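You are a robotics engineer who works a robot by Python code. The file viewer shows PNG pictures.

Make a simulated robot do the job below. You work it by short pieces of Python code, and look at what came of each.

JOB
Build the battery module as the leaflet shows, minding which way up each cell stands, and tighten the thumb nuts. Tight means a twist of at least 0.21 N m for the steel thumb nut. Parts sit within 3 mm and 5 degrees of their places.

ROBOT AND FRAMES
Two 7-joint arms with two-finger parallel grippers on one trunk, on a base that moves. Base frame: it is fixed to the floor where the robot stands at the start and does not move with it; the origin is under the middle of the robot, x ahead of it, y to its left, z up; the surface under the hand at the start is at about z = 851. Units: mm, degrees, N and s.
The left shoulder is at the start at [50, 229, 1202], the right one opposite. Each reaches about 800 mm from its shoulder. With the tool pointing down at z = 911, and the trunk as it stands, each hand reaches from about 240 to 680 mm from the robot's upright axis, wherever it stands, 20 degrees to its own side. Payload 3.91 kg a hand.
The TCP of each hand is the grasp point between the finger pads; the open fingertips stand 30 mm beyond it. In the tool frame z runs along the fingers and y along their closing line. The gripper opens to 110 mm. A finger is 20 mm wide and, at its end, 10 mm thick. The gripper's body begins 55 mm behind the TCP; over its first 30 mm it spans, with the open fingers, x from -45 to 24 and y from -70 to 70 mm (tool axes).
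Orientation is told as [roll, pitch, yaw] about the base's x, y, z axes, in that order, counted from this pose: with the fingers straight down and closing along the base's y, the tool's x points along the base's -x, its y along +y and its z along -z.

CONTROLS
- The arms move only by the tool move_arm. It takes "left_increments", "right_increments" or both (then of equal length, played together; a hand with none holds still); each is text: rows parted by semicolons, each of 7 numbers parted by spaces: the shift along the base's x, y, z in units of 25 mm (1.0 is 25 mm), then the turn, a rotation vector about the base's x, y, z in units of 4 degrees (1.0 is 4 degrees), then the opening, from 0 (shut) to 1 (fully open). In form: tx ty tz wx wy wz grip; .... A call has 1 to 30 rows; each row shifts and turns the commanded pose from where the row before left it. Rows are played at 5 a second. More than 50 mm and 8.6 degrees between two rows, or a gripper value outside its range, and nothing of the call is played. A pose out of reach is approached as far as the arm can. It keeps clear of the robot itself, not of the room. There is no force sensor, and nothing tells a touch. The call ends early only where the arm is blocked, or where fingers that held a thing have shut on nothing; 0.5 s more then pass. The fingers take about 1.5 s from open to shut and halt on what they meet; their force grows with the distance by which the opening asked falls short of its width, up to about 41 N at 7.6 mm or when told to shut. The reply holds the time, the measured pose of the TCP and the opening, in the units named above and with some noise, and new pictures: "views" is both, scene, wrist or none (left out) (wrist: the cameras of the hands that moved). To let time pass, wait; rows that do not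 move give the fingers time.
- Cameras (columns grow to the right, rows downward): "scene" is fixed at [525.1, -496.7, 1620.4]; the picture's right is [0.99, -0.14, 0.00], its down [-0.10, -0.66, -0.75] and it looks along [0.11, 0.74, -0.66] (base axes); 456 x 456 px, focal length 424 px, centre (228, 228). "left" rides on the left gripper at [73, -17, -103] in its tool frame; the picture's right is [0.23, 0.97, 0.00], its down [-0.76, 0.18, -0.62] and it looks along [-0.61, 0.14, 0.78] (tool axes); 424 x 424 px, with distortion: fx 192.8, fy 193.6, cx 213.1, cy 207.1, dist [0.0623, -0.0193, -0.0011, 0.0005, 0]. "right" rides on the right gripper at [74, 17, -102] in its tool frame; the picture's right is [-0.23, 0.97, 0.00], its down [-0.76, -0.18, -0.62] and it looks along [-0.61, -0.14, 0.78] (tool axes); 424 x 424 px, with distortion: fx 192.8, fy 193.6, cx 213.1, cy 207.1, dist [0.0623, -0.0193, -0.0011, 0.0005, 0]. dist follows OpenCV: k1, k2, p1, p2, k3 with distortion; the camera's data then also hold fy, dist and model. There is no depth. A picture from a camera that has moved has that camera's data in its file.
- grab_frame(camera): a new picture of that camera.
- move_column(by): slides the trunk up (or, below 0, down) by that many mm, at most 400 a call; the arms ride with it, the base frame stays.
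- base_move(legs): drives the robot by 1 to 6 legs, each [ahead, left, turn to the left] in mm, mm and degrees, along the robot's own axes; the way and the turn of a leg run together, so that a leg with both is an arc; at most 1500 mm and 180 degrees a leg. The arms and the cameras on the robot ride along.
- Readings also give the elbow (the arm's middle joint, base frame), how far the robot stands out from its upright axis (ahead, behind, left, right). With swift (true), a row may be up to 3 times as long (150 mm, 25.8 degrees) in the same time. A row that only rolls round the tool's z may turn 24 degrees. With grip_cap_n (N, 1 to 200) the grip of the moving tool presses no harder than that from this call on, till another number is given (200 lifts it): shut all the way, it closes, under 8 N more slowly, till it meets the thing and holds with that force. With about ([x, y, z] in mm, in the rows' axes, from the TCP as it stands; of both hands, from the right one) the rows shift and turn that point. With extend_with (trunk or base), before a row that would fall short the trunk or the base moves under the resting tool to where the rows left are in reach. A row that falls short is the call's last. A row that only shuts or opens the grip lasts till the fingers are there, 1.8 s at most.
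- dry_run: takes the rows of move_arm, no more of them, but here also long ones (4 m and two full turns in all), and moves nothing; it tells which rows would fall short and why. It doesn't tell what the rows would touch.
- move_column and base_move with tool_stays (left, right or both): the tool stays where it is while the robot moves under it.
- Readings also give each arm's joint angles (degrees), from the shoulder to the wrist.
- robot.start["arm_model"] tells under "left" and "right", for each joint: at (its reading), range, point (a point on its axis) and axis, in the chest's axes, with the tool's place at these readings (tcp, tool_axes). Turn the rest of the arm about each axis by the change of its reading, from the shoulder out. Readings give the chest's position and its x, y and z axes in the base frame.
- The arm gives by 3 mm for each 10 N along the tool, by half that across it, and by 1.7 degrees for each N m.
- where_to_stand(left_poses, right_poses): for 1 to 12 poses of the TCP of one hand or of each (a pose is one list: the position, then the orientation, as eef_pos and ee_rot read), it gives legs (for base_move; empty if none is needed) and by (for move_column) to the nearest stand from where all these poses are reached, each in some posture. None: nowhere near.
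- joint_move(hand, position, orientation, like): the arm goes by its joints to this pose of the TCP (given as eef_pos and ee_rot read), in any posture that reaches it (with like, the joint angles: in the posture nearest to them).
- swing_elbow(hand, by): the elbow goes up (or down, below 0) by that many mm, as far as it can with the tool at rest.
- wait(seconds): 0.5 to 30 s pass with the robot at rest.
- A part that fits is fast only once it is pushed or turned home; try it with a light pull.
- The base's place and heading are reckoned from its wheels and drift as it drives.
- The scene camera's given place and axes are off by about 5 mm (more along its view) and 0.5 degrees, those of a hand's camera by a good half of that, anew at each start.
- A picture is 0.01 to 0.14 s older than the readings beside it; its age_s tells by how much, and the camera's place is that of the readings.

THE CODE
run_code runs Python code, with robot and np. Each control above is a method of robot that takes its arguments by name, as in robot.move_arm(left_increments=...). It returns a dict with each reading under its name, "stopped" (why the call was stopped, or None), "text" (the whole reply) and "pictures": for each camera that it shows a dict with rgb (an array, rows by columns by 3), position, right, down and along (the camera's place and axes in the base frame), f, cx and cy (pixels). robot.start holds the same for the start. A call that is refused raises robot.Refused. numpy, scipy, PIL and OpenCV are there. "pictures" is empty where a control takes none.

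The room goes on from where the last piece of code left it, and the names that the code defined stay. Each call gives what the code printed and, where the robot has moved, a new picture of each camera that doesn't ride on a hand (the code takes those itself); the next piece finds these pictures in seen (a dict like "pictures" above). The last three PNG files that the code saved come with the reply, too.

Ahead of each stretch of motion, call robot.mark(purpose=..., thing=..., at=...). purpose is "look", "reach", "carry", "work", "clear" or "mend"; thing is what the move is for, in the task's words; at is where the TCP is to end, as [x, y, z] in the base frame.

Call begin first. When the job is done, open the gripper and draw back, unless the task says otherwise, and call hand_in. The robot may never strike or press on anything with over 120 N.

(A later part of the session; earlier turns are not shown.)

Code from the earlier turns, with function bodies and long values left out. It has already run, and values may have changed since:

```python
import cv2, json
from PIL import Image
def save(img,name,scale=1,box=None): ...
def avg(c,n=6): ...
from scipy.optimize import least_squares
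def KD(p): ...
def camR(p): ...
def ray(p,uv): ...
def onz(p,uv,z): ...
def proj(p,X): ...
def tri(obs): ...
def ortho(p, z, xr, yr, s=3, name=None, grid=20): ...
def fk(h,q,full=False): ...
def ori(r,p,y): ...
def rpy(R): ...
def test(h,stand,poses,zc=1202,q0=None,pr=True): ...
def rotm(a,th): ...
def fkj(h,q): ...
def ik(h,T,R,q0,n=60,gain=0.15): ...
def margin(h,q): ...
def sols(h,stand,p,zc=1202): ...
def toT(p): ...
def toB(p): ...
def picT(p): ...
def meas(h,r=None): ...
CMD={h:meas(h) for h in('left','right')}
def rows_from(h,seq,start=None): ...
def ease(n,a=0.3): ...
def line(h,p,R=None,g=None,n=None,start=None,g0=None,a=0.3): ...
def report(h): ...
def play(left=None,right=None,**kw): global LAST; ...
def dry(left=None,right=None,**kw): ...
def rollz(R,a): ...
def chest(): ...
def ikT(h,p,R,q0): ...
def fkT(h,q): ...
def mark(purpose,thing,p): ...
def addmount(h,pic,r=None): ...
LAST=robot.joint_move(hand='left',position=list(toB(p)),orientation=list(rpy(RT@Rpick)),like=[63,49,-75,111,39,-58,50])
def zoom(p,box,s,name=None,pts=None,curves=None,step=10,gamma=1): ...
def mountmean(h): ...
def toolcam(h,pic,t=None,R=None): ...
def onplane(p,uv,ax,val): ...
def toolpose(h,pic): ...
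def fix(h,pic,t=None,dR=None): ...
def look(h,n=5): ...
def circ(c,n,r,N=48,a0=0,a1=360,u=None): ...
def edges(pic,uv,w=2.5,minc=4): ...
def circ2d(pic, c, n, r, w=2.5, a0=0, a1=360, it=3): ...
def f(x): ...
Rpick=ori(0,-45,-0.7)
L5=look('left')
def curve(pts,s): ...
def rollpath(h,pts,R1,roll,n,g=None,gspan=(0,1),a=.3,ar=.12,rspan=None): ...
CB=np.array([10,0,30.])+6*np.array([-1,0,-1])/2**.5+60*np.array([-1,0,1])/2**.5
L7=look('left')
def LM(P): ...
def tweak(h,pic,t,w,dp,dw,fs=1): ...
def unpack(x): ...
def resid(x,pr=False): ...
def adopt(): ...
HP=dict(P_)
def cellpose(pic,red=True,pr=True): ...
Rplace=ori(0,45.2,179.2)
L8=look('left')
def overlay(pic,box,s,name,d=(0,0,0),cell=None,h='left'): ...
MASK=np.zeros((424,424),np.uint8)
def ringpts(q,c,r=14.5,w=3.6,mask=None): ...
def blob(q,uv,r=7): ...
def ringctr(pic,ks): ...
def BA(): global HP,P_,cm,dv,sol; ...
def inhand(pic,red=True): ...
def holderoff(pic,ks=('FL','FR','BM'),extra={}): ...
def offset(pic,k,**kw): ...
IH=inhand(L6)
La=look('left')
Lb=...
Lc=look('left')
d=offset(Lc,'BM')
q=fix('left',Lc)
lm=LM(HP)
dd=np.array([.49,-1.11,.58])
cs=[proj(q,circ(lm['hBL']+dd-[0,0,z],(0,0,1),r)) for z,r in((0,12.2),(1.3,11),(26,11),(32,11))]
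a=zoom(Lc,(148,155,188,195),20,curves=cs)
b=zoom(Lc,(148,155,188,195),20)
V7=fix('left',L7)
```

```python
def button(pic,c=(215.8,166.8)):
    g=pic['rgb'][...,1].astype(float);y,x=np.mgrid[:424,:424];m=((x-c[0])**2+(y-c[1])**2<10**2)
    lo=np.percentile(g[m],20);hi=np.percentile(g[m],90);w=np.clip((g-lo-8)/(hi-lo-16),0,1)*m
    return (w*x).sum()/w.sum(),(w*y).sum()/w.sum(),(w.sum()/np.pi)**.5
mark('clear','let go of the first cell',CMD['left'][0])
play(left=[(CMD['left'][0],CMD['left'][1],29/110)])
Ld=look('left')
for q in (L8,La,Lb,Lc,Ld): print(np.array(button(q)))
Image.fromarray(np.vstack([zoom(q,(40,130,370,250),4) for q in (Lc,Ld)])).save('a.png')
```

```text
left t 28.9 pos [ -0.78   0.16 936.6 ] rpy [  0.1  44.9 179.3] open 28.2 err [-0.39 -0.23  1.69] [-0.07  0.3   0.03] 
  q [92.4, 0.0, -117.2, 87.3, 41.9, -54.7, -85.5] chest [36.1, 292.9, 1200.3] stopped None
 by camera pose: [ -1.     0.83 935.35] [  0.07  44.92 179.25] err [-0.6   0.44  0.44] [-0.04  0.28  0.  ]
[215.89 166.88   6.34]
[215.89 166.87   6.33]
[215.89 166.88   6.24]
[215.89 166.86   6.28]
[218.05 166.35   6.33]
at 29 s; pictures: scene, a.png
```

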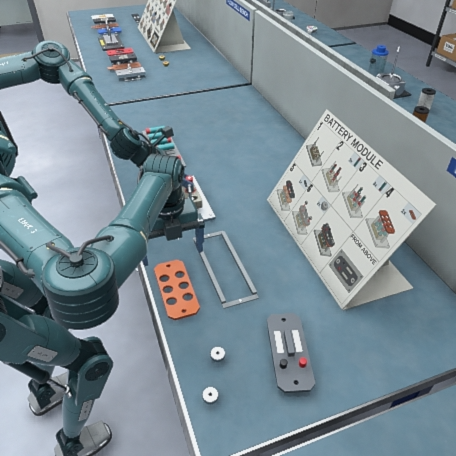

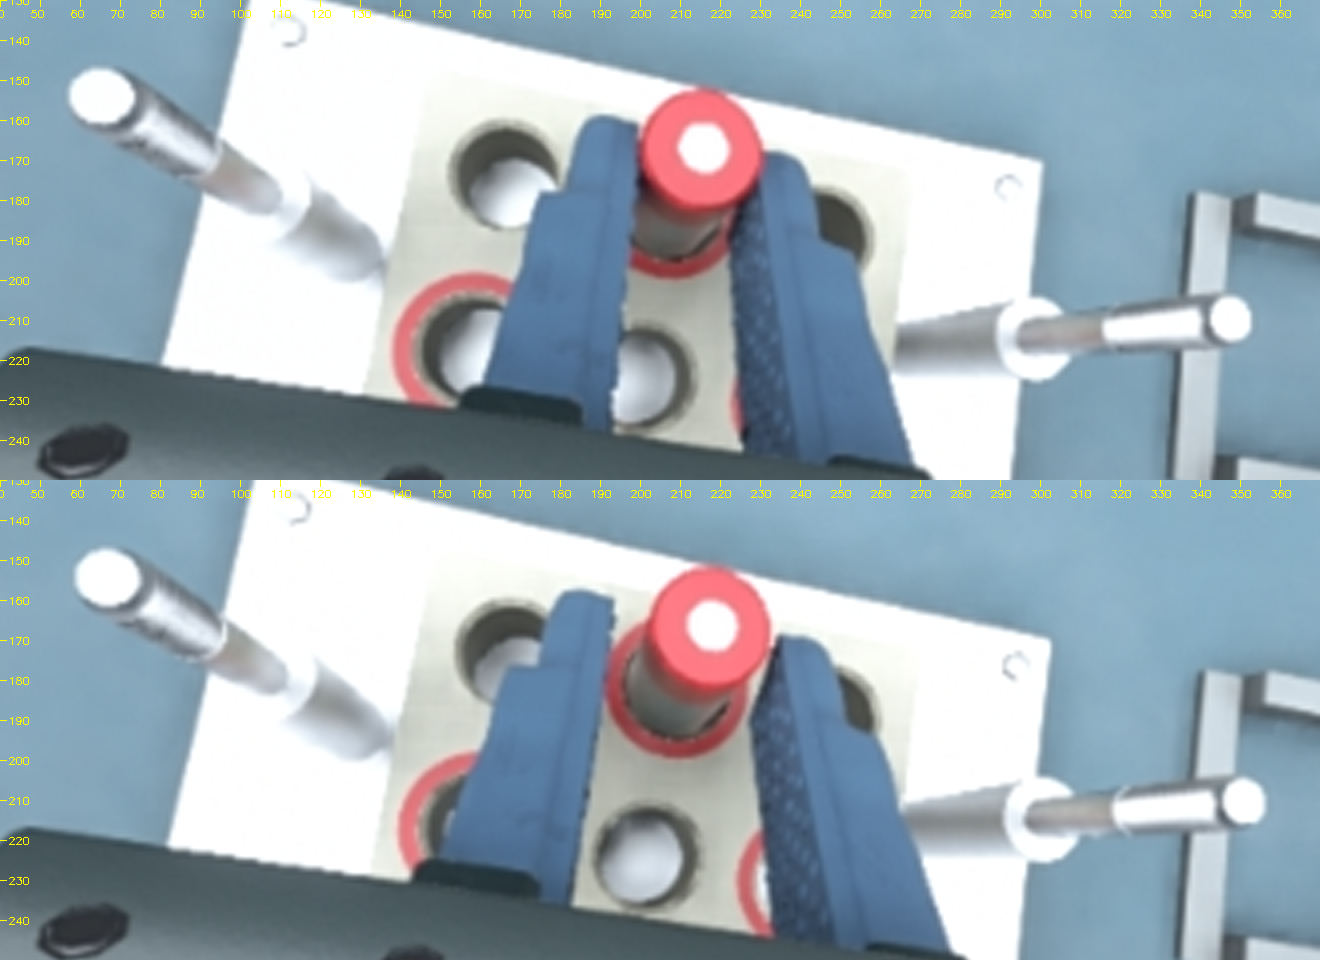

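```python
def handpts(op):
    o=[]
    for sg in(1,-1):
        for z in np.arange(30,-42,-4.):
            for x in(-10,-5,0,5,10):
                for t in((0,5,10) if z>3 else (0,5,10,16)):o.append((x,sg*(op/2+t),z))
    for x in(-45,-20,0,24):
        for y in np.arange(-70,71,10.):
            for z in(-55,-85):o.append((x,y,z))
    o+=[(90,-17,-95),(90,-17,-115)]
    return np.array(o,float)
PLACED={'BM'};TRAY={0,2,3,4,5}
def clearance(seq,cell=False):
    lm=LM(HP);out=[]
    cyl=[(lm['sL'],5),(lm['sR'],5)]+[(np.r_[lm['h'+k][:2],934],10.5) for k in PLACED]
    for p,R,g in seq:
        P=handpts(max(g*110,20))
        if cell:P=np.r_[P,circ(CB,(-1,0,1),10.5,12),circ(CB-np.array([-1,0,1])*20,(-1,0,1),10.5,12)]
        P=P@R.T+p;d=[P[:,2].min()-857.7]
        for c,r in cyl:d.append(np.hypot(np.maximum(np.linalg.norm(P[:,:2]-c[:2],axis=1)-r,0),np.maximum(P[:,2]-c[2],0)).min())
        for k in TRAY:
            c=lm['c%d'%k];d.append(np.hypot(np.maximum(np.linalg.norm(P[:,1:]-c[1:],axis=1)-10.5,0),np.maximum(np.abs(P[:,0]-c[0]-35)-35,0)).min())
        out.append(min(d))
    print(' clearance',np.round(out));return min(out)
PICK1=np.array([-22.6,246.3,889.4])
def gopick(k,dx=0,what=''):
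    t=PICK1+(k-1)*np.array([.63,42.25,0])+[dx,0,0];p0=CMD['left'][0]
    s=rollpath('left',[p0+[0,0,35],(p0[0],p0[1],1040),(-20,max(p0[1]+110,130),1045),t+[0,0,125],t+[0,0,45],t],Rpick,-180,30,g=31/110,gspan=(.3,.33),a=.15,ar=.08,rspan=(3,26))
    s=[(p,R,g if i<9 else 32/110) for i,(p,R,g) in enumerate(s)]
    assert clearance(s)>1.5
    mark('reach',what,t);play(left=s)
    pic=look('left');return pic
def cellend(pic,red=True):
    q=fix('left',pic);p,R=toolpose('left',pic);X=p+R@IH0[0]
    r=10.5 if red else 9.4
    best=None
    for dy in(-2,0,2):
        for dz in (-1.5,0,1.5):
            c=circ2d(q,X+[0,dy,dz],(1,0,0),r,2)
            if c is not None and (best is None or c[2]+abs(c[1]-1)*2<best[2]+abs(best[1]-1)*2):best=c
    Y=onplane(q,best[0],0,X[0])[0];print(' cell end rel. to first grasp',Y-X,'scale',round(best[1],3),'rms',round(best[2],2));return Y-X
IH0=IH
pic=gopick(2,what='second cell (red end up)');d=cellend(pic);zoom(pic,(130,120,300,230),7,'a.png');
```

```text
clearance [  3.   3.   3.   7.  22.  39.  38.  36.  36.  36.  40.  47.  56.  66.  77.  90. 102. 108. 103.  99.  95.  84.  68.  52.  35.  20.   9.   5.   5.
   3.]
left t 35.1 pos [-22.58 289.07 888.8 ] rpy [ -0. -45.  -1.] open 31.6 err [-0.61  0.52 -0.6 ] [-0.  -0.  -0.3] 
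  q [56.6, 42.8, -74.7, 90.3, 39.0, -43.4, 39.4] chest [36.2, 292.9, 1200.5] stopped None
 by camera pose: [-22.08 288.07 889.51] [  0.03 -45.01  -0.91] err [-0.11 -0.48  0.11] [ 0.02 -0.01 -0.19]
 cell end rel. to first grasp [ 0.   -0.91  0.37] scale 0.999 rms 0.11
at 35 s; pictures: scene, a.png
```

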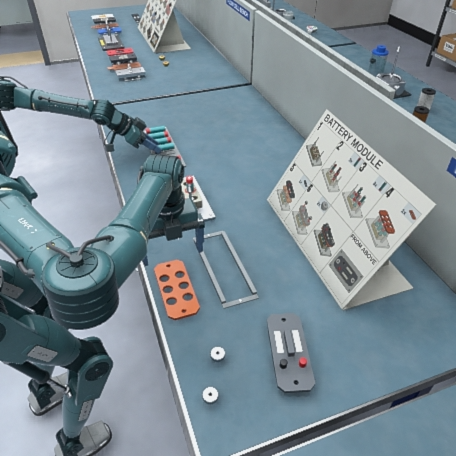

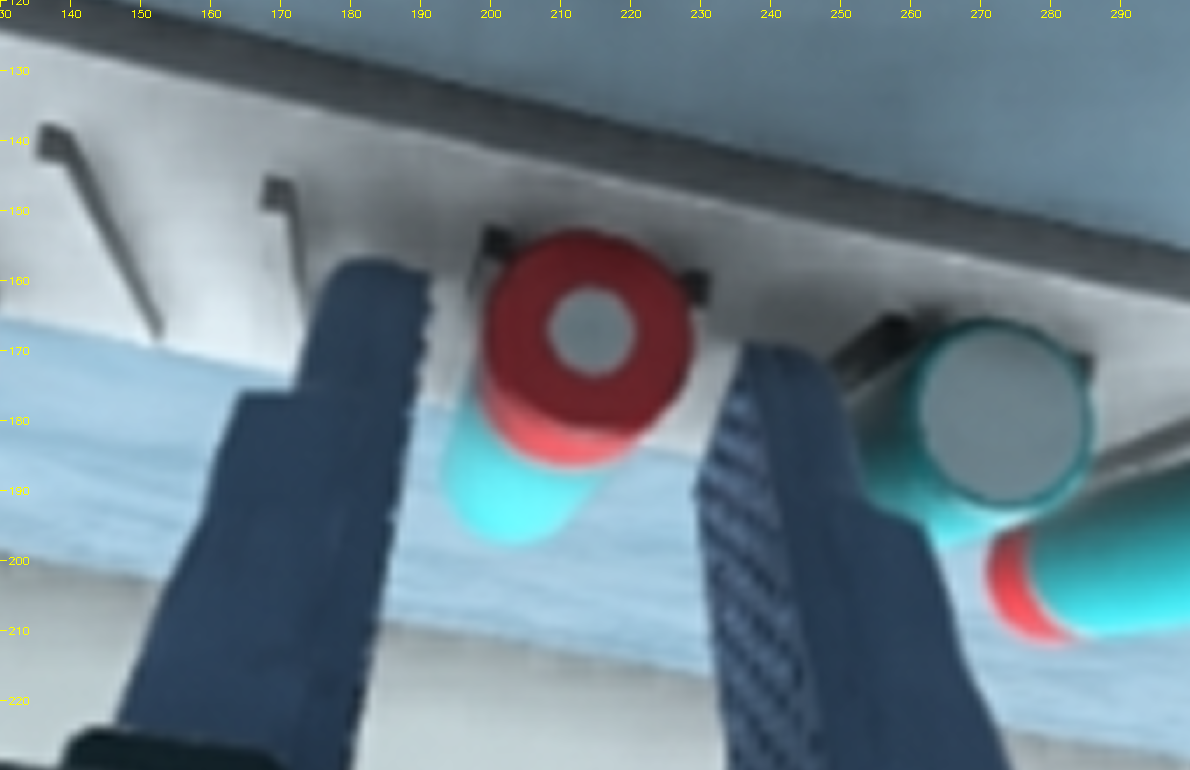

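```python
def holderoff(pic,ks=('FL','FR','BM'),extra={}):
    q=fix('left',pic);lm=LM(HP);m=MASK.copy()
    for k in PLACED:
        c=lm['h'+k];uv=proj(q,np.r_[circ(c,(0,0,1),10.5),circ(np.r_[c[:2],932],(0,0,1),11.8)])
        cv2.fillConvexPoly(m,cv2.convexHull(np.int32(np.round(uv))),1)
    x=np.zeros(3)
    for it in range(2):
        U={k:ringpts(q,lm['h'+k]+x,14.15,mask=m) for k in ks};U={k:u for k,u in U.items() if len(u)>3}
        def f(x):
            o=[np.linalg.norm(onz(q,U[k],HP['zt']+x[2])[:,:2]-lm['h'+k][:2]-x[:2],axis=1)-14.15 for k in U]
            o+=[(proj(q,lm[k]+x)[0]-extra[k]) for k in extra]
            return np.concatenate(o+[x*[.05,.05,.3]])
        s=least_squares(f,x,loss='soft_l1',f_scale=.15);x=s.x
    print(' holder off',s.x,{k:len(U[k]) for k in U},np.abs(s.fun).mean().round(3));return s.x
def grip(d,red=True):
    global IH
    p=CMD['left'][0]+[0,d[1]*.8,0]
    play(left=[(p,Rpick,27/110),(p,Rpick,0)])
    pic=look('left');IH=inhand(pic,red);print(IH)
    assert 17<LAST['left_opening']<22
    return pic
def carry(k,what):
    h=LM(HP)['h'+k];t=h+[0,0,8]-Rplace@IH[1]+[.7,.5,.5];p0=CMD['left'][0]
    s=rollpath('left',[p0+[0,0,45],p0+[0,0,135],(-20,max(t[1]+110,130),1072),(t[0],t[1],1072),t+[0,0,50],t],Rplace,180,30,a=.17,ar=.08,rspan=(3,26))
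    assert clearance(s[2:],True)>4
    mark('carry',what,t-[0,0,35]);play(left=s)
    pic=look('left');d=offset(pic,k);return pic,d
g=grip(d);TRAY.discard(2)
pic,d=carry('FR','second cell, red end up, to the front right socket');print(button(pic))
zoom(pic,(70,100,310,250),6,'a.png');
```

```text
left t 36.2 pos [-22.41 287.91 888.9 ] rpy [ -0.  -45.   -0.9] open 23.2 err [-0.44  0.09 -0.5 ] [-0.   0.  -0.2] 
  q [56.5, 42.7, -74.7, 90.4, 38.6, -43.5, 39.6] chest [36.2, 292.9, 1200.5] stopped None
 by camera pose: [-22.65 287.91 889.23] [  0.09 -45.07  -0.89] err [-0.68  0.09 -0.17] [ 0.06 -0.07 -0.13]
 cell top [-16.42 287.72 868.61] scale 0.999 px [214.9  169.64] | bottom nominal [ 52.57 286.72 868.69] seen [ 52.51 287.23 868.57] shift px [ 0.51 -0.04] | top in tool [10.2  -0.12 18.97]
(array([10.2 , -0.12, 18.97]), array([-38.45,   0.39,  67.8 ]))
Traceback (most recent call last):
  File "code37", line 29, in <module>
    g=grip(d);TRAY.discard(2)
  File "code37", line 21, in grip
    assert 17<LAST['left_opening']<22
           ^^^^^^^^^^^^^^^^^^^^^^^^^^
AssertionError
at 36 s; pictures: scene
```

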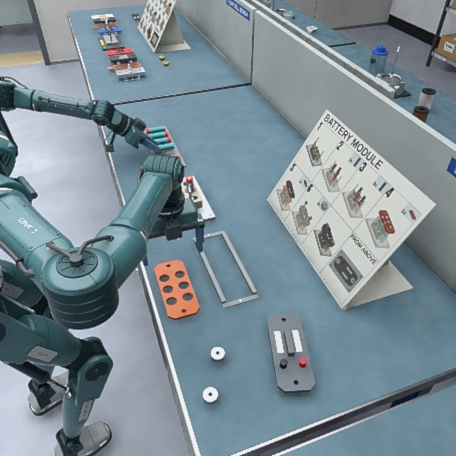

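```python
g=look('left')
Image.fromarray(np.hstack([zoom(q,(175,135,255,215),10,gamma=.7) for q in (L5,g)])).save('a.png')
```

```text
by camera pose: [-22.65 287.9  889.22] [  0.08 -45.06  -0.89] err [-0.68  0.08 -0.18] [ 0.06 -0.06 -0.14]
at 36 s; pictures: a.png
```

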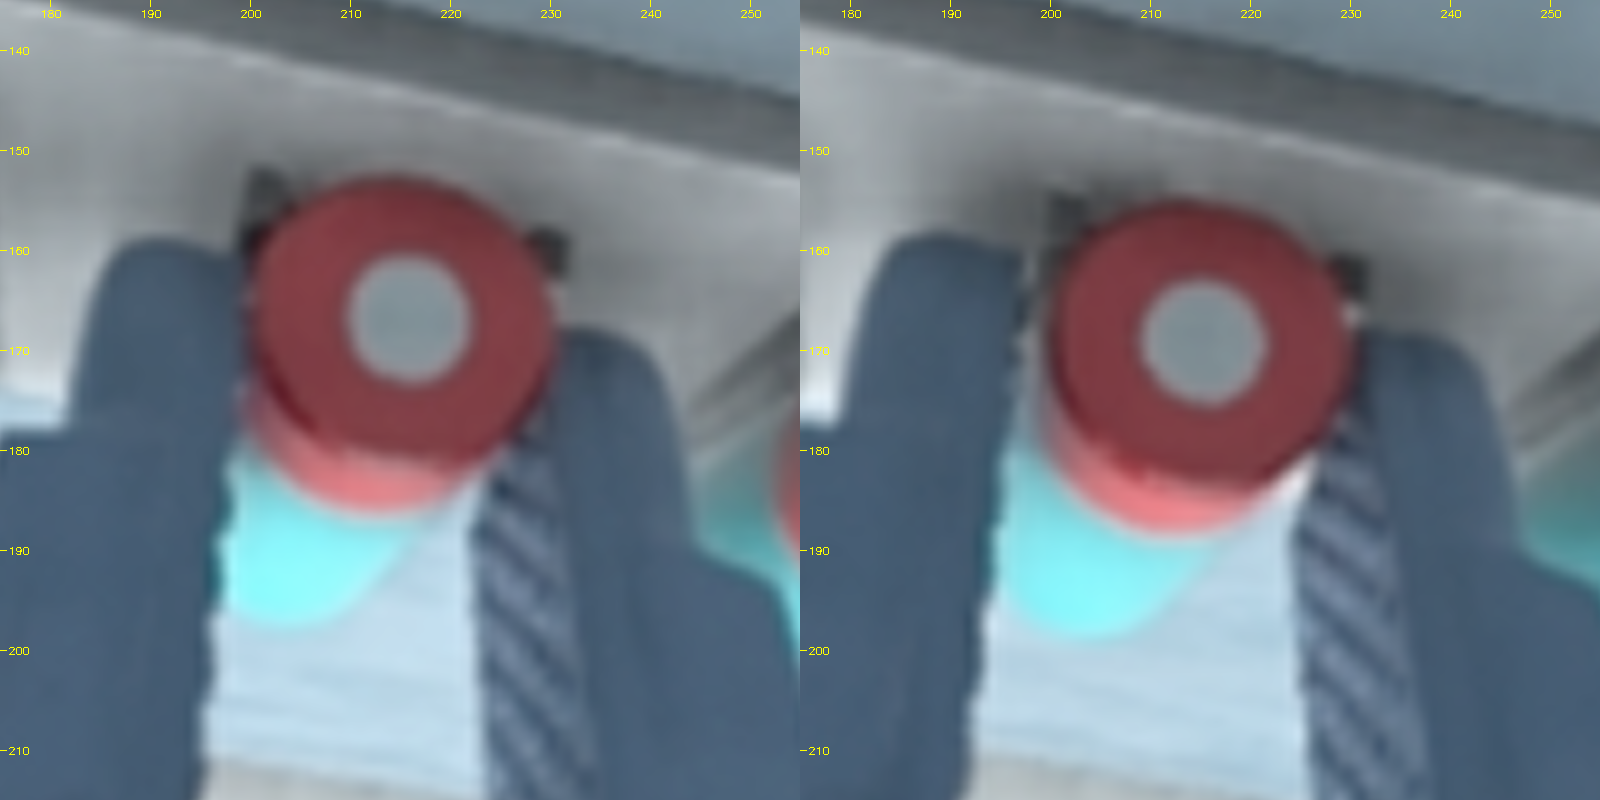

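```python
p=CMD['left'][0]
mark('mend','second cell: fingertips met the tray rails, grip 2 mm higher',p+[0,0,2.5])
play(left=[(p,Rpick,27/110),(p+[0,0,1.5],Rpick,27/110),(p+[0,0,2.6],Rpick,27/110)])
pic=look('left');d=cellend(pic);zoom(pic,(175,135,255,215),10,'a.png',gamma=.7);
```

```text
left t 37.1 pos [-21.39 287.9  891.  ] rpy [ -0.  -45.   -0.9] open 27.0 err [ 0.58  0.08 -1.  ] [-0.   0.  -0.2] 
  q [56.6, 42.8, -74.6, 90.7, 38.7, -43.8, 39.6] chest [36.2, 292.9, 1200.5] stopped None
 by camera pose: [-22.57 287.8  890.97] [ -0.01 -45.09  -0.81] err [-0.6  -0.01 -1.03] [-0.01 -0.09 -0.12]
 cell end rel. to first grasp [-0.    0.3  -0.62] scale 0.997 rms 0.1
at 37 s; pictures: scene, a.png
```

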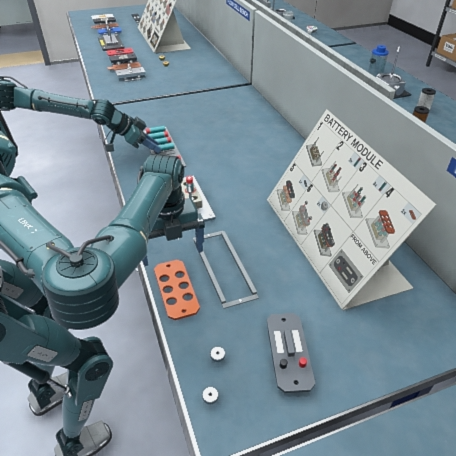

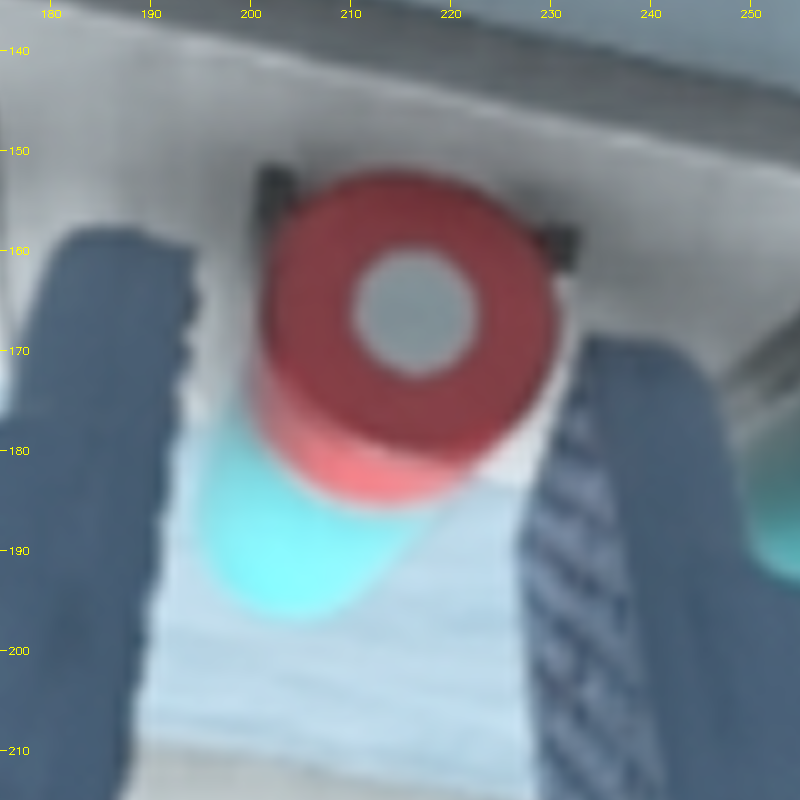

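```python
def grip(d,red=True):
    global IH
    dz=d[2]+.5
    if abs(d[1])>1.0 or dz>.6 or dz<-1.0:
        p=CMD['left'][0]+[0,d[1]*.8,dz+(1.0 if dz>0 else .3)]
        play(left=[(p,Rpick,27/110),(p,Rpick,0)])
    else: play(left=[(CMD['left'][0],Rpick,0)])
    pic=look('left');IH=inhand(pic,red);print(IH)
    assert 17<LAST['left_opening']<21
    return pic
PICK1=np.array([-22.6,245.8,890.6])
mark('reach','second cell (red end up)',CMD['left'][0])
g=grip(d);TRAY.discard(2)
pic,d=carry('FR','second cell, red end up, to the front right socket');print(button(g),button(pic))
zoom(pic,(70,100,310,250),6,'a.png');
```

```text
left t 37.7 pos [-21.39 287.9  891.1 ] rpy [ -0.  -45.   -0.9] open 19.6 err [ 0.58  0.08 -0.9 ] [-0.   0.  -0.2] 
  q [56.6, 42.8, -74.6, 90.7, 38.7, -43.8, 39.6] chest [36.2, 292.9, 1200.5] stopped None
 by camera pose: [-22.57 287.8  890.96] [ -0.   -45.09  -0.82] err [-0.6  -0.02 -1.04] [-0.   -0.09 -0.12]
 cell top [-16.98 287.53 868.35] scale 0.999 px [215.38 166.46] | bottom nominal [ 52.01 286.54 868.46] seen [ 51.93 287.26 868.33] shift px [ 0.71 -0.01] | top in tool [12.07 -0.19 19.92]
(array([12.07, -0.19, 19.92]), array([-36.56,   0.53,  68.74]))
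 clearance [ 16.  26.  43.  64.  86.  94. 102. 109. 116. 101.  84.  68.  54.  44.  39.  38.  42.  51.  62.  57.  41.  28.  26.  26.  21.  16.  16.  16.]
left t 44.0 pos [-40.84 -37.18 973.  ] rpy [  0.1  45.1 179.4] open 19.6 err [-0.99 -2.07  0.5 ] [-0.07  0.1   0.13] 
  q [96.1, -2.1, -113.3, 95.9, 44.0, -63.8, -81.3] chest [36.3, 292.9, 1201.0] stopped None
 by camera pose: [-40.61 -36.09 972.66] [  0.17  45.15 179.46] err [-0.75 -0.99  0.15] [-0.12  0.05  0.14]
 holder off [ 0.39 -0.77  0.98] {'FL': 72, 'FR': 15, 'BM': 24} 0.056
 foot-socket [-0.51  0.19  7.65] top-socket [-0.8   1.06 76.56]
(np.float64(215.69979688557882), np.float64(165.82816519972917), np.float64(6.10843615123925)) (np.float64(215.73442691029902), np.float64(165.80779346622367), np.float64(6.269544644367837))
at 44 s; pictures: scene, a.png
```

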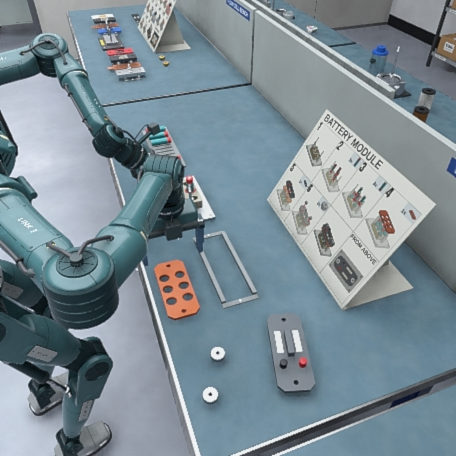

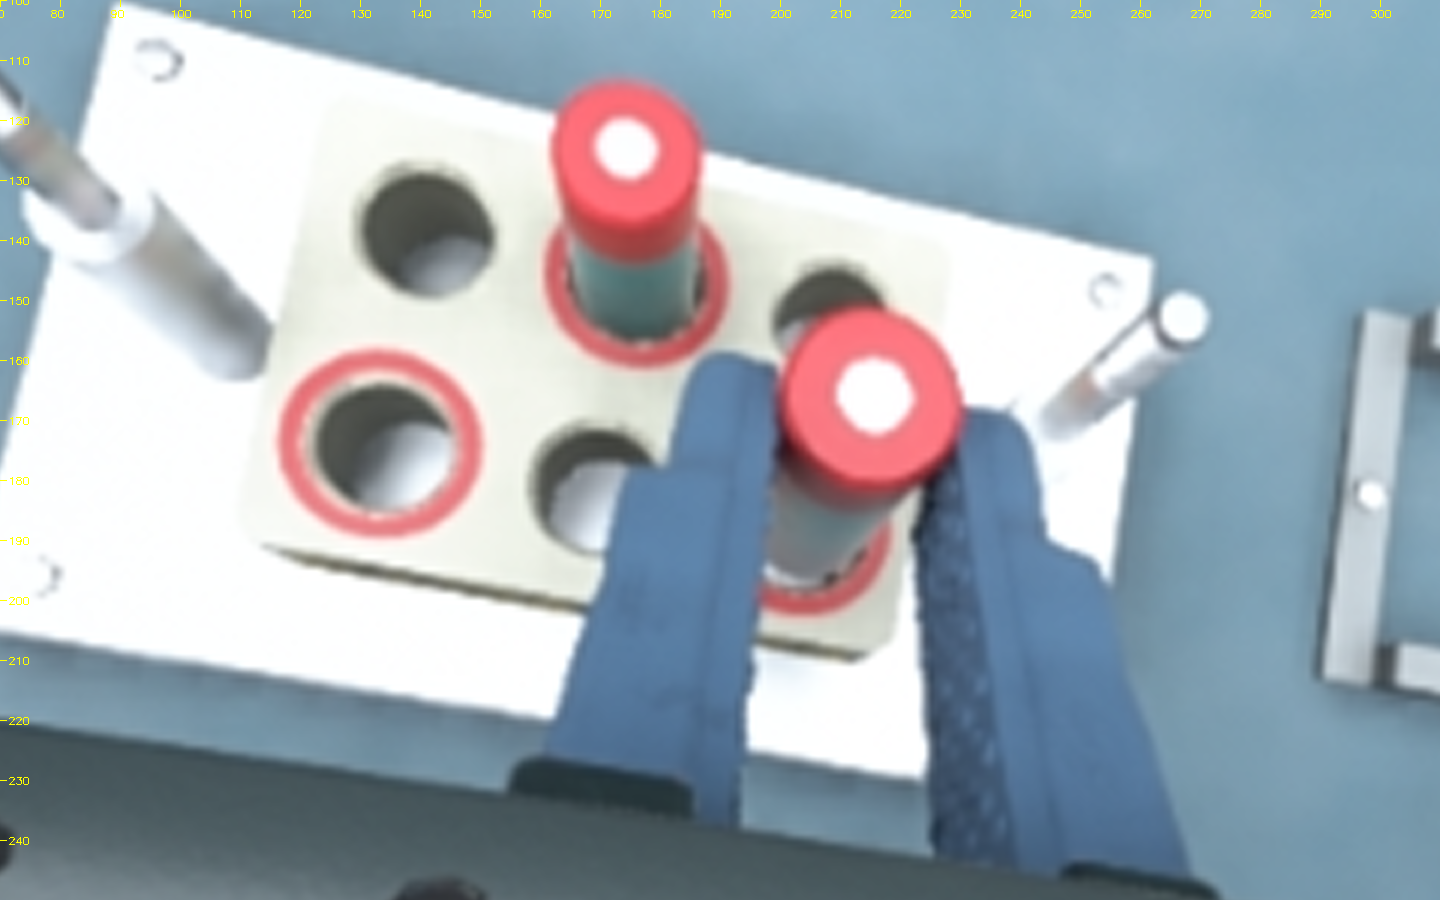

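```python
def insert(k,d,what,depth=28.5):
    p0=CMD['left'][0];R=CMD['left'][1];n=8;s=ease(n,.35);dz=-(depth+d[2]+1.0)
    seq=[(p0+[-d[0]*min(1,(i+1)/2),-d[1]*min(1,(i+1)/2),dz*s[i]],R,0) for i in range(n)]
    clearance(seq)
    play(left=seq);pic=look('left');d=offset(pic,k);return pic,d
pic,d=insert('FR',d+[0,.3,0],'');print(button(pic));zoom(pic,(70,80,310,250),5,'a.png');
```

```text
clearance [16. 15. 15. 15. 15. 15. 15. 15.]
left t 45.8 pos [-39.1 -35.7 937. ] rpy [  0.5  45.3 179.6] open 19.6 err [ 0.24 -0.11  1.65] [-0.35 -0.1   0.04] 
  q [91.9, -2.9, -116.0, 93.7, 39.1, -62.2, -79.0] chest [36.2, 292.6, 1201.0] stopped None
 by camera pose: [-40.02 -35.9  937.49] [  0.5   45.32 179.54] err [-0.68 -0.31  2.14] [-0.36 -0.12 -0.02]
 holder off [ 0.4  -0.99  0.65] {'FL': 72, 'FR': 6, 'BM': 40} 0.088
 foot-socket [  0.28   0.22 -27.11] top-socket [-0.22  1.37 41.8 ]
(np.float64(215.73676926118762), np.float64(165.77123838397156), np.float64(6.2409391760314925))
at 46 s; pictures: scene, a.png
```

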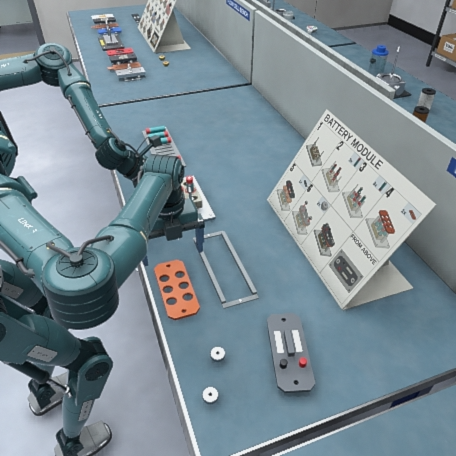

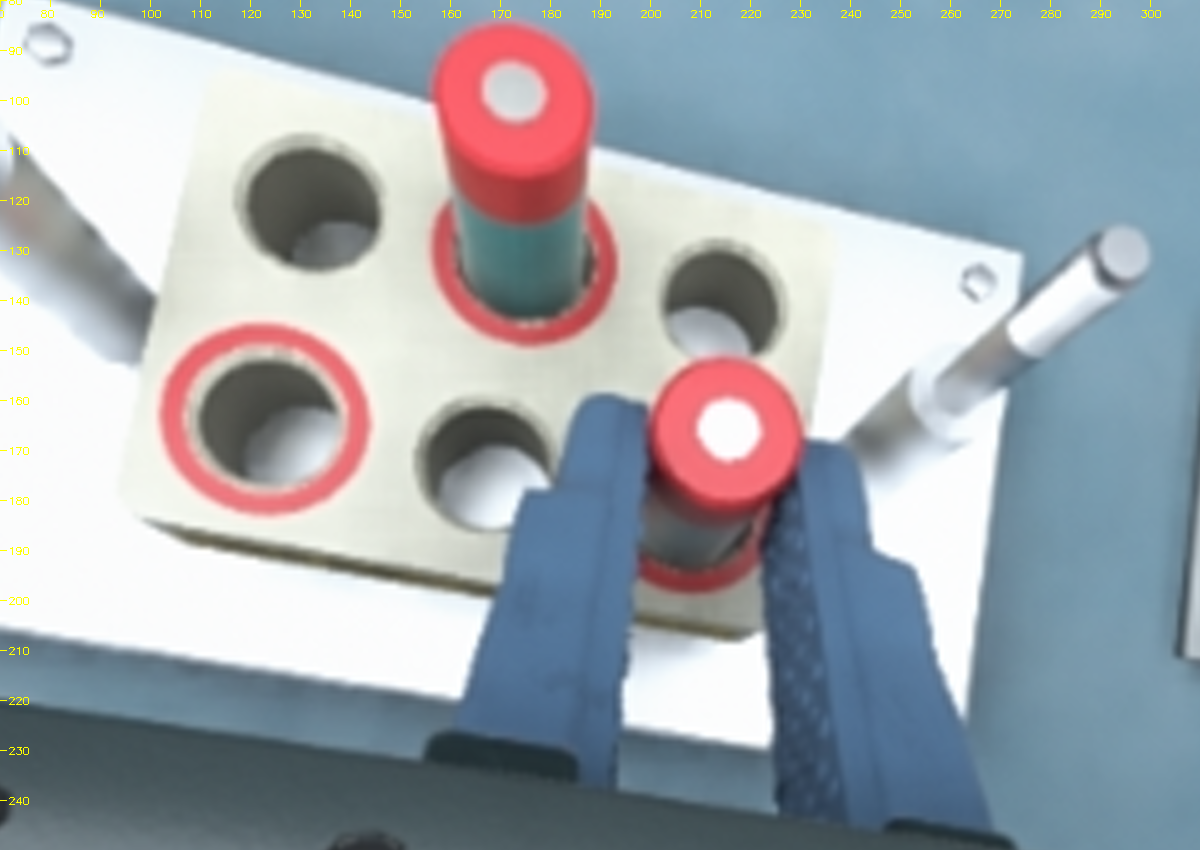

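```python
KEEP={'FRseat':pic}
def release(k,what):
    mark('clear',what,CMD['left'][0])
    play(left=[(CMD['left'][0],CMD['left'][1],29/110)]);PLACED.add(k)
    KEEP[k]=look('left');return KEEP[k]
r_=release('FR','let go of the second cell')
pic=gopick(5,what='third cell (red end up)');d=cellend(pic)
Image.fromarray(np.hstack([zoom(r_,(110,80,310,230),4),zoom(pic,(150,130,290,230),6)])).save('a.png')
```

```text
left t 46.5 pos [-40.02 -33.26 936.6 ] rpy [ -0.1  45.2 179.3] open 28.4 err [-0.67  2.33  1.25] [ 0.07 -0.    0.17] 
  q [91.9, -3.0, -116.2, 93.5, 39.2, -62.4, -79.2] chest [36.2, 292.9, 1200.9] stopped None
 by camera pose: [-39.75 -34.59 935.66] [  0.01  45.24 179.24] err [-0.4   1.    0.31] [-0.   -0.04  0.04]
 clearance [  3.   3.   4.  13.  27.  46.  58.  50.  45.  46.  53.  65.  80.  97. 115. 117. 118. 123. 115. 105.  97.  91.  82.  67.  49.  29.  13.   6.   5.
   5.]
left t 52.8 pos [-19.99 416.27 892.  ] rpy [  0.2 -45.   -1. ] open 31.5 err [0.09 1.47 1.4 ] [ 0.14 -0.   -0.16] 
  q [61.1, 48.8, -76.7, 74.0, 67.3, -31.8, 9.4] chest [37.0, 293.7, 1202.3] stopped None
 by camera pose: [-21.03 415.53 891.67] [  0.16 -45.08  -1.04] err [-0.95  0.73  1.07] [ 0.11 -0.08 -0.23]
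 cell end rel. to first grasp [ 0.   -1.84 -1.21] scale 0.998 rms 0.11
at 53 s; pictures: scene, a.png
```

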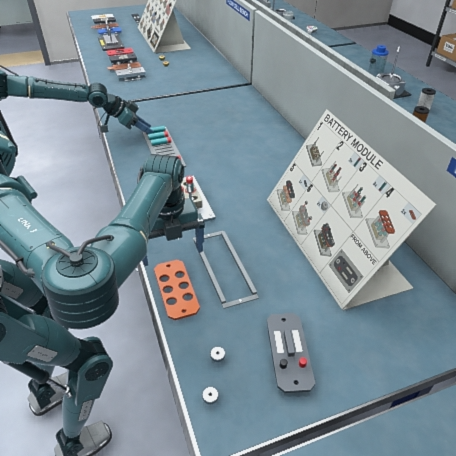

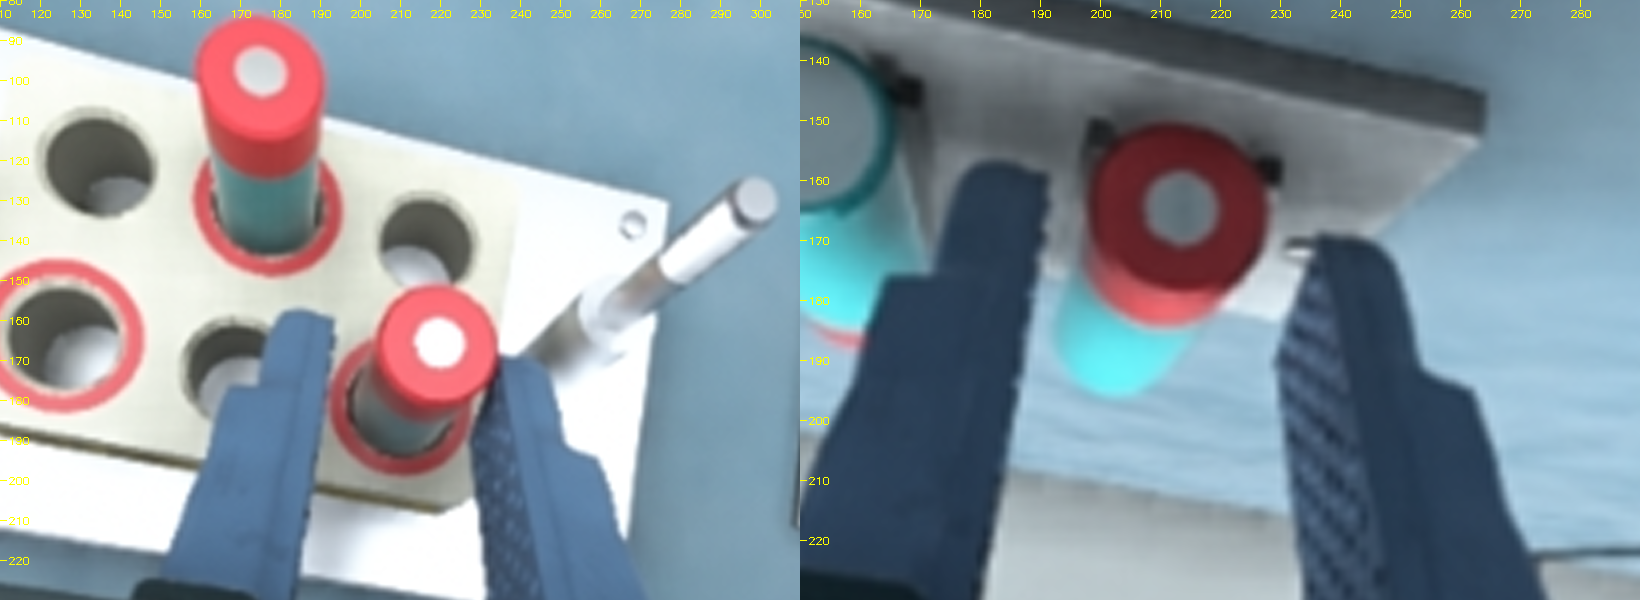

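```python
def grip(d,red=True,dz=0,dx=0):
    global IH
    if abs(d[1])>1.0 or dz or dx:
        p=CMD['left'][0]+[dx,d[1]*.8,dz]
        play(left=[(p,Rpick,27/110),(p,Rpick,0)])
    else: play(left=[(CMD['left'][0],Rpick,0)])
    pic=look('left');IH=inhand(pic,red);print(IH)
    assert 17<LAST['left_opening']<21
    return pic
g=grip(d);TRAY.discard(5)
pic,d=carry('FL','third cell, red end up, to the front left socket');print(np.array(button(g)),np.array(button(pic)))
zoom(pic,(110,100,350,250),6,'a.png');
```

```text
left t 53.5 pos [-19.17 413.85 891.8 ] rpy [  0.2 -45.   -1. ] open 19.8 err [0.91 0.52 1.2 ] [ 0.14 -0.   -0.16] 
  q [61.1, 48.6, -76.6, 74.3, 66.7, -31.9, 10.1] chest [37.0, 293.7, 1202.3] stopped None
 by camera pose: [-18.76 414.59 891.23] [  0.27 -45.14  -1.11] err [1.32 1.26 0.63] [ 0.19 -0.14 -0.23]
 cell top [-13.33 414.65 868.19] scale 1.011 px [215.9  165.83] | bottom nominal [ 55.66 413.54 868.36] seen [ 55.7  413.49 868.53] shift px [-0.08  0.16] | top in tool [12.51  0.08 20.1 ]
(array([12.51,  0.08, 20.1 ]), array([-36.43,   0.03,  68.8 ]))
 clearance [ 14.  24.  40.  57.  72.  88.  98. 106. 116. 128. 122. 118. 118. 105.  86.  70.  56.  45.  37.  31.  27.  24.  24.  24.  21.  15.  15.  15.]
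left t 60.0 pos [-40.31  37.11 973.  ] rpy [  0.1  45.  179.4] open 19.8 err [-1.25  0.47  0.55] [-0.07  0.2   0.13] 
  q [93.4, 11.7, -111.1, 102.8, 39.7, -62.2, -87.7] chest [37.1, 293.7, 1202.3] stopped None
 by camera pose: [-39.97  38.27 972.72] [  0.01  45.13 179.27] err [-0.9   1.63  0.27] [-0.01  0.07  0.06]
 holder off [0.28 0.83 0.55] {'FL': 17, 'FR': 24, 'BM': 12} 0.058
 foot-socket [-0.59  1.32  8.18] top-socket [-0.57  1.28 77.22]
[216.28 165.04   6.11] [216.32 165.07   6.34]
at 60 s; pictures: scene, a.png
```

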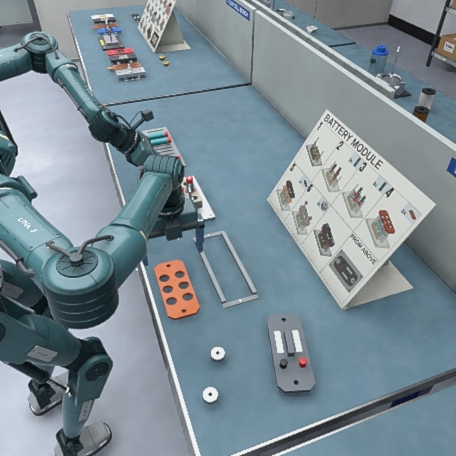

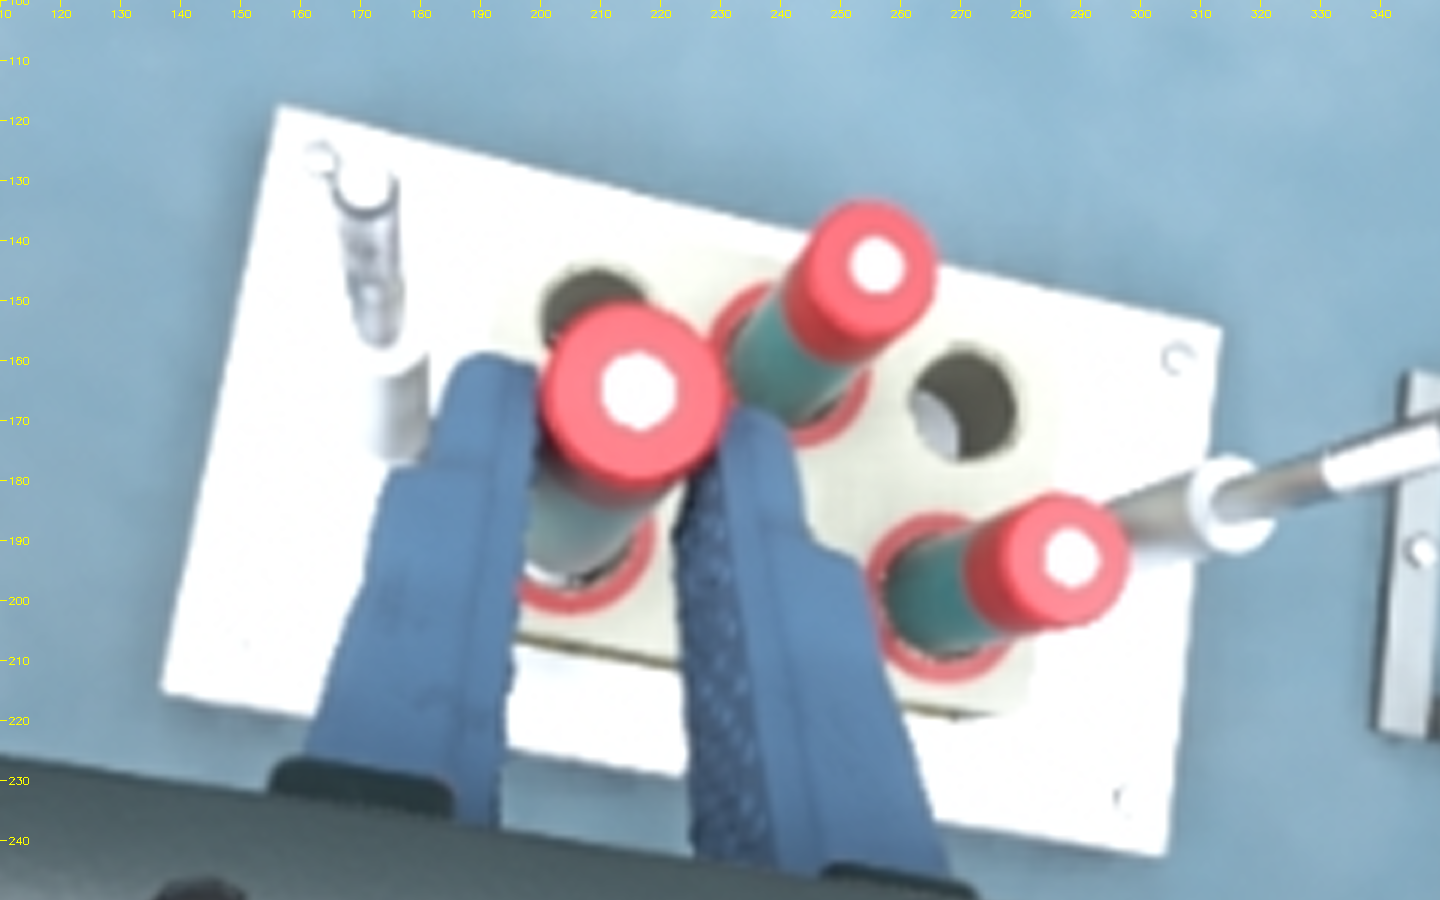

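```python
KEEP['FLhover']=pic
pic,d=insert('FL',d+[0,.5,0],'');print(np.array(button(pic)))
assert d[2]<-25
r_=release('FL','let go of the third cell')
pic=gopick(0,dx=-1.5,what='fourth cell (red end down)');d=cellend(pic,False)
Image.fromarray(np.hstack([zoom(r_,(130,90,330,240),4),zoom(pic,(150,130,290,230),6)])).save('a.png')
```

```text
clearance [15. 16. 16. 16. 16. 16. 16. 16.]
left t 61.8 pos [-38.07  34.18 936.1 ] rpy [  0.1  45.2 179.4] open 19.8 err [ 0.41 -0.63  1.33] [-0.07  0.    0.13] 
  q [88.9, 10.2, -113.3, 99.7, 34.5, -60.9, -85.6] chest [36.6, 293.7, 1202.4] stopped None
 by camera pose: [-38.44  35.05 935.08] [  0.03  45.29 179.35] err [0.04 0.24 0.31] [-0.02 -0.09  0.13]
 holder off [ 0.55  0.   -0.6 ] {'FR': 40, 'BM': 42} 0.098
 foot-socket [  0.89  -1.06 -28.23] top-socket [ 0.71 -1.08 40.81]
[216.36 164.94   6.26]
left t 62.4 pos [-39.24  34.43 934.2 ] rpy [  0.1  45.3 179.3] open 28.6 err [-0.76 -0.38 -0.57] [-0.07 -0.1   0.03] 
  q [88.7, 10.1, -113.4, 99.6, 34.1, -60.9, -85.4] chest [37.0, 293.7, 1202.2] stopped None
 by camera pose: [-38.25  34.31 933.88] [ -0.03  45.31 179.31] err [ 0.23 -0.51 -0.89] [ 0.02 -0.11  0.13]
 clearance [ 3.  3.  3.  4. 11. 15. 23. 31. 37. 41. 45. 49. 54. 60. 66. 73. 80. 86. 90. 86. 74. 62. 50. 38. 26. 15.  8.  5.  5.  5.]
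left t 68.7 pos [-23.08 203.74 890.8 ] rpy [ -0.  -45.   -0.8] open 31.5 err [1.65 0.19 0.2 ] [ 0.   0.  -0.1] 
  q [47.6, 32.5, -65.3, 95.4, 26.3, -56.1, 43.3] chest [37.9, 294.0, 1203.4] stopped None
 by camera pose: [-23.79 204.23 891.06] [ -0.05 -45.    -0.73] err [0.94 0.68 0.46] [-0.04 -0.   -0.07]
 cell end rel. to first grasp [-0.    0.52 -0.38] scale 1.007 rms 0.19
at 69 s; pictures: scene, a.png
```

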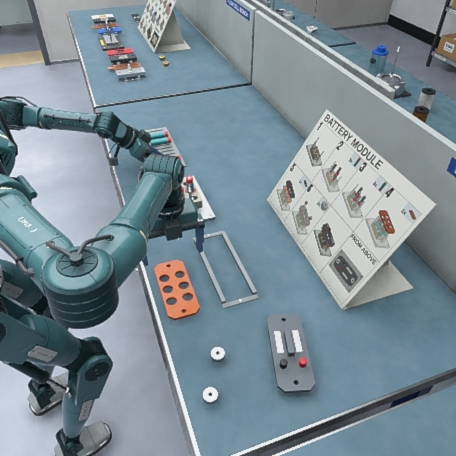

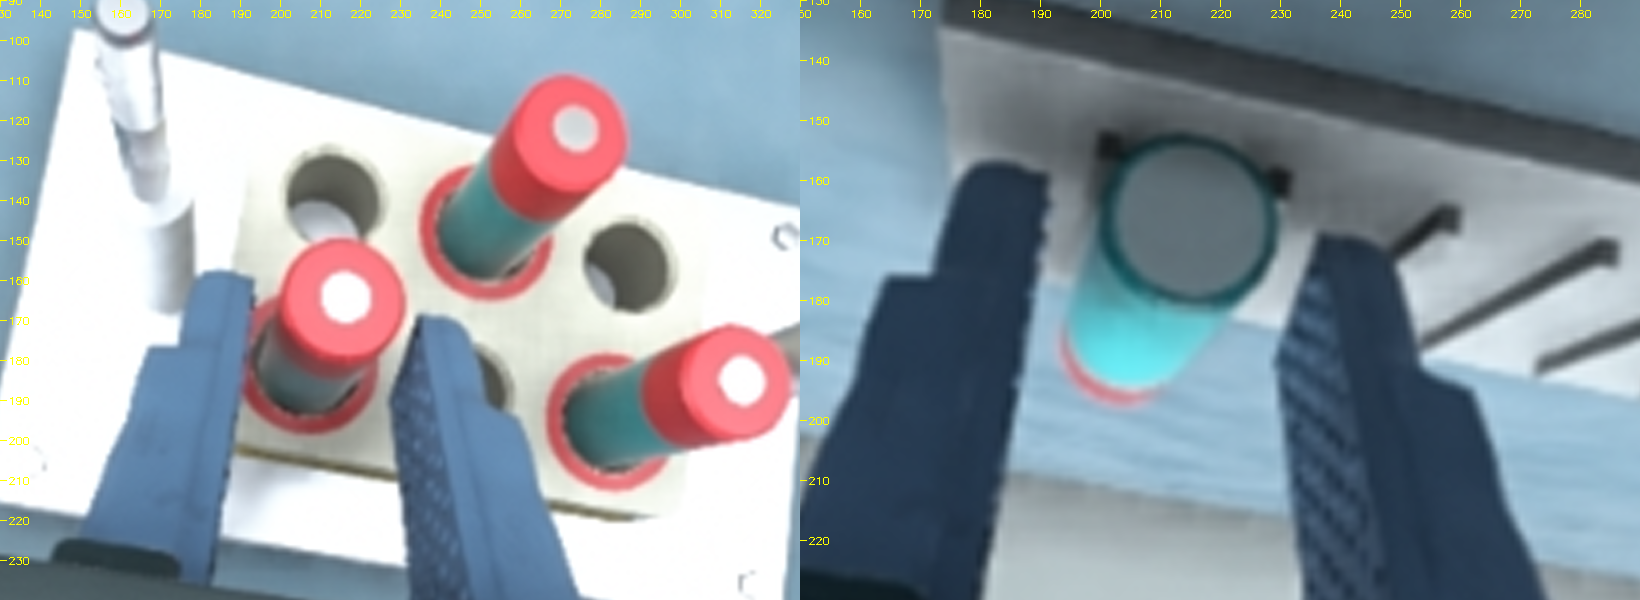

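```python
def inhand(pic,red=True):
    top,bot,b2=cellpose(pic,red);p,R=toolpose('left',pic)
    b=(bot+b2)/2 if np.linalg.norm(b2-bot)<1 else bot
    return R.T@(top-p),R.T@(b-p)
g=grip(d,False);TRAY.discard(0)
pic,d=carry('BR','fourth cell, red end down, to the back right socket')
Image.fromarray(np.hstack([zoom(g,(180,130,250,230),8),zoom(pic,(115,130,265,230),8)])).save('a.png')
overlay(pic,(60,110,300,250),6,'b.png',d=holderoff(pic));
```

```text
left t 69.5 pos [-23.1  203.64 890.8 ] rpy [ -0.  -45.   -0.8] open 19.7 err [1.63 0.09 0.2 ] [ 0.   0.  -0.1] 
  q [47.6, 32.5, -65.3, 95.4, 26.3, -56.1, 43.3] chest [37.9, 294.0, 1203.4] stopped None
 by camera pose: [-23.8  204.12 890.99] [ -0.05 -45.01  -0.75] err [0.93 0.57 0.39] [-0.03 -0.01 -0.08]
 cell top [-18.19 204.1  868.62] scale 0.931 px [215.69 166.94] | bottom nominal [ 50.8  203.16 868.64] seen [ 50.34 203.97 866.8 ] shift px [ 1.11 -1.67] | top in tool [11.85  0.07 19.78]
(array([11.85,  0.07, 19.78]), array([-36.94,   0.07,  68.57]))
 clearance [16. 28. 43. 60. 77. 92. 90. 82. 74. 65. 57. 50. 46. 45. 47. 52. 59. 62. 57. 45. 31. 24. 17. 14. 12. 11.  9.  8.]
left t 76.0 pos [ -1.46 -35.56 972.9 ] rpy [ -0.1  45.2 179.2] open 19.7 err [0.11 0.49 0.25] [ 0.07 -0.    0.07] 
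  q [90.8, -2.4, -108.2, 86.5, 43.7, -62.3, -91.5] chest [37.4, 293.9, 1201.2] stopped None
 by camera pose: [ -1.09 -33.86 971.82] [ -0.02  45.14 179.2 ] err [ 0.48  2.19 -0.83] [0.01 0.06 0.01]
 holder off [0.79 0.22 0.13] {'FL': 30, 'BM': 12} 0.021
 foot-socket [0.32 2.5  7.52] top-socket [ 0.15  2.48 76.52]
 holder off [0.79 0.22 0.13] {'FL': 30, 'BM': 12} 0.021
at 76 s; pictures: scene, a.png, b.png
```

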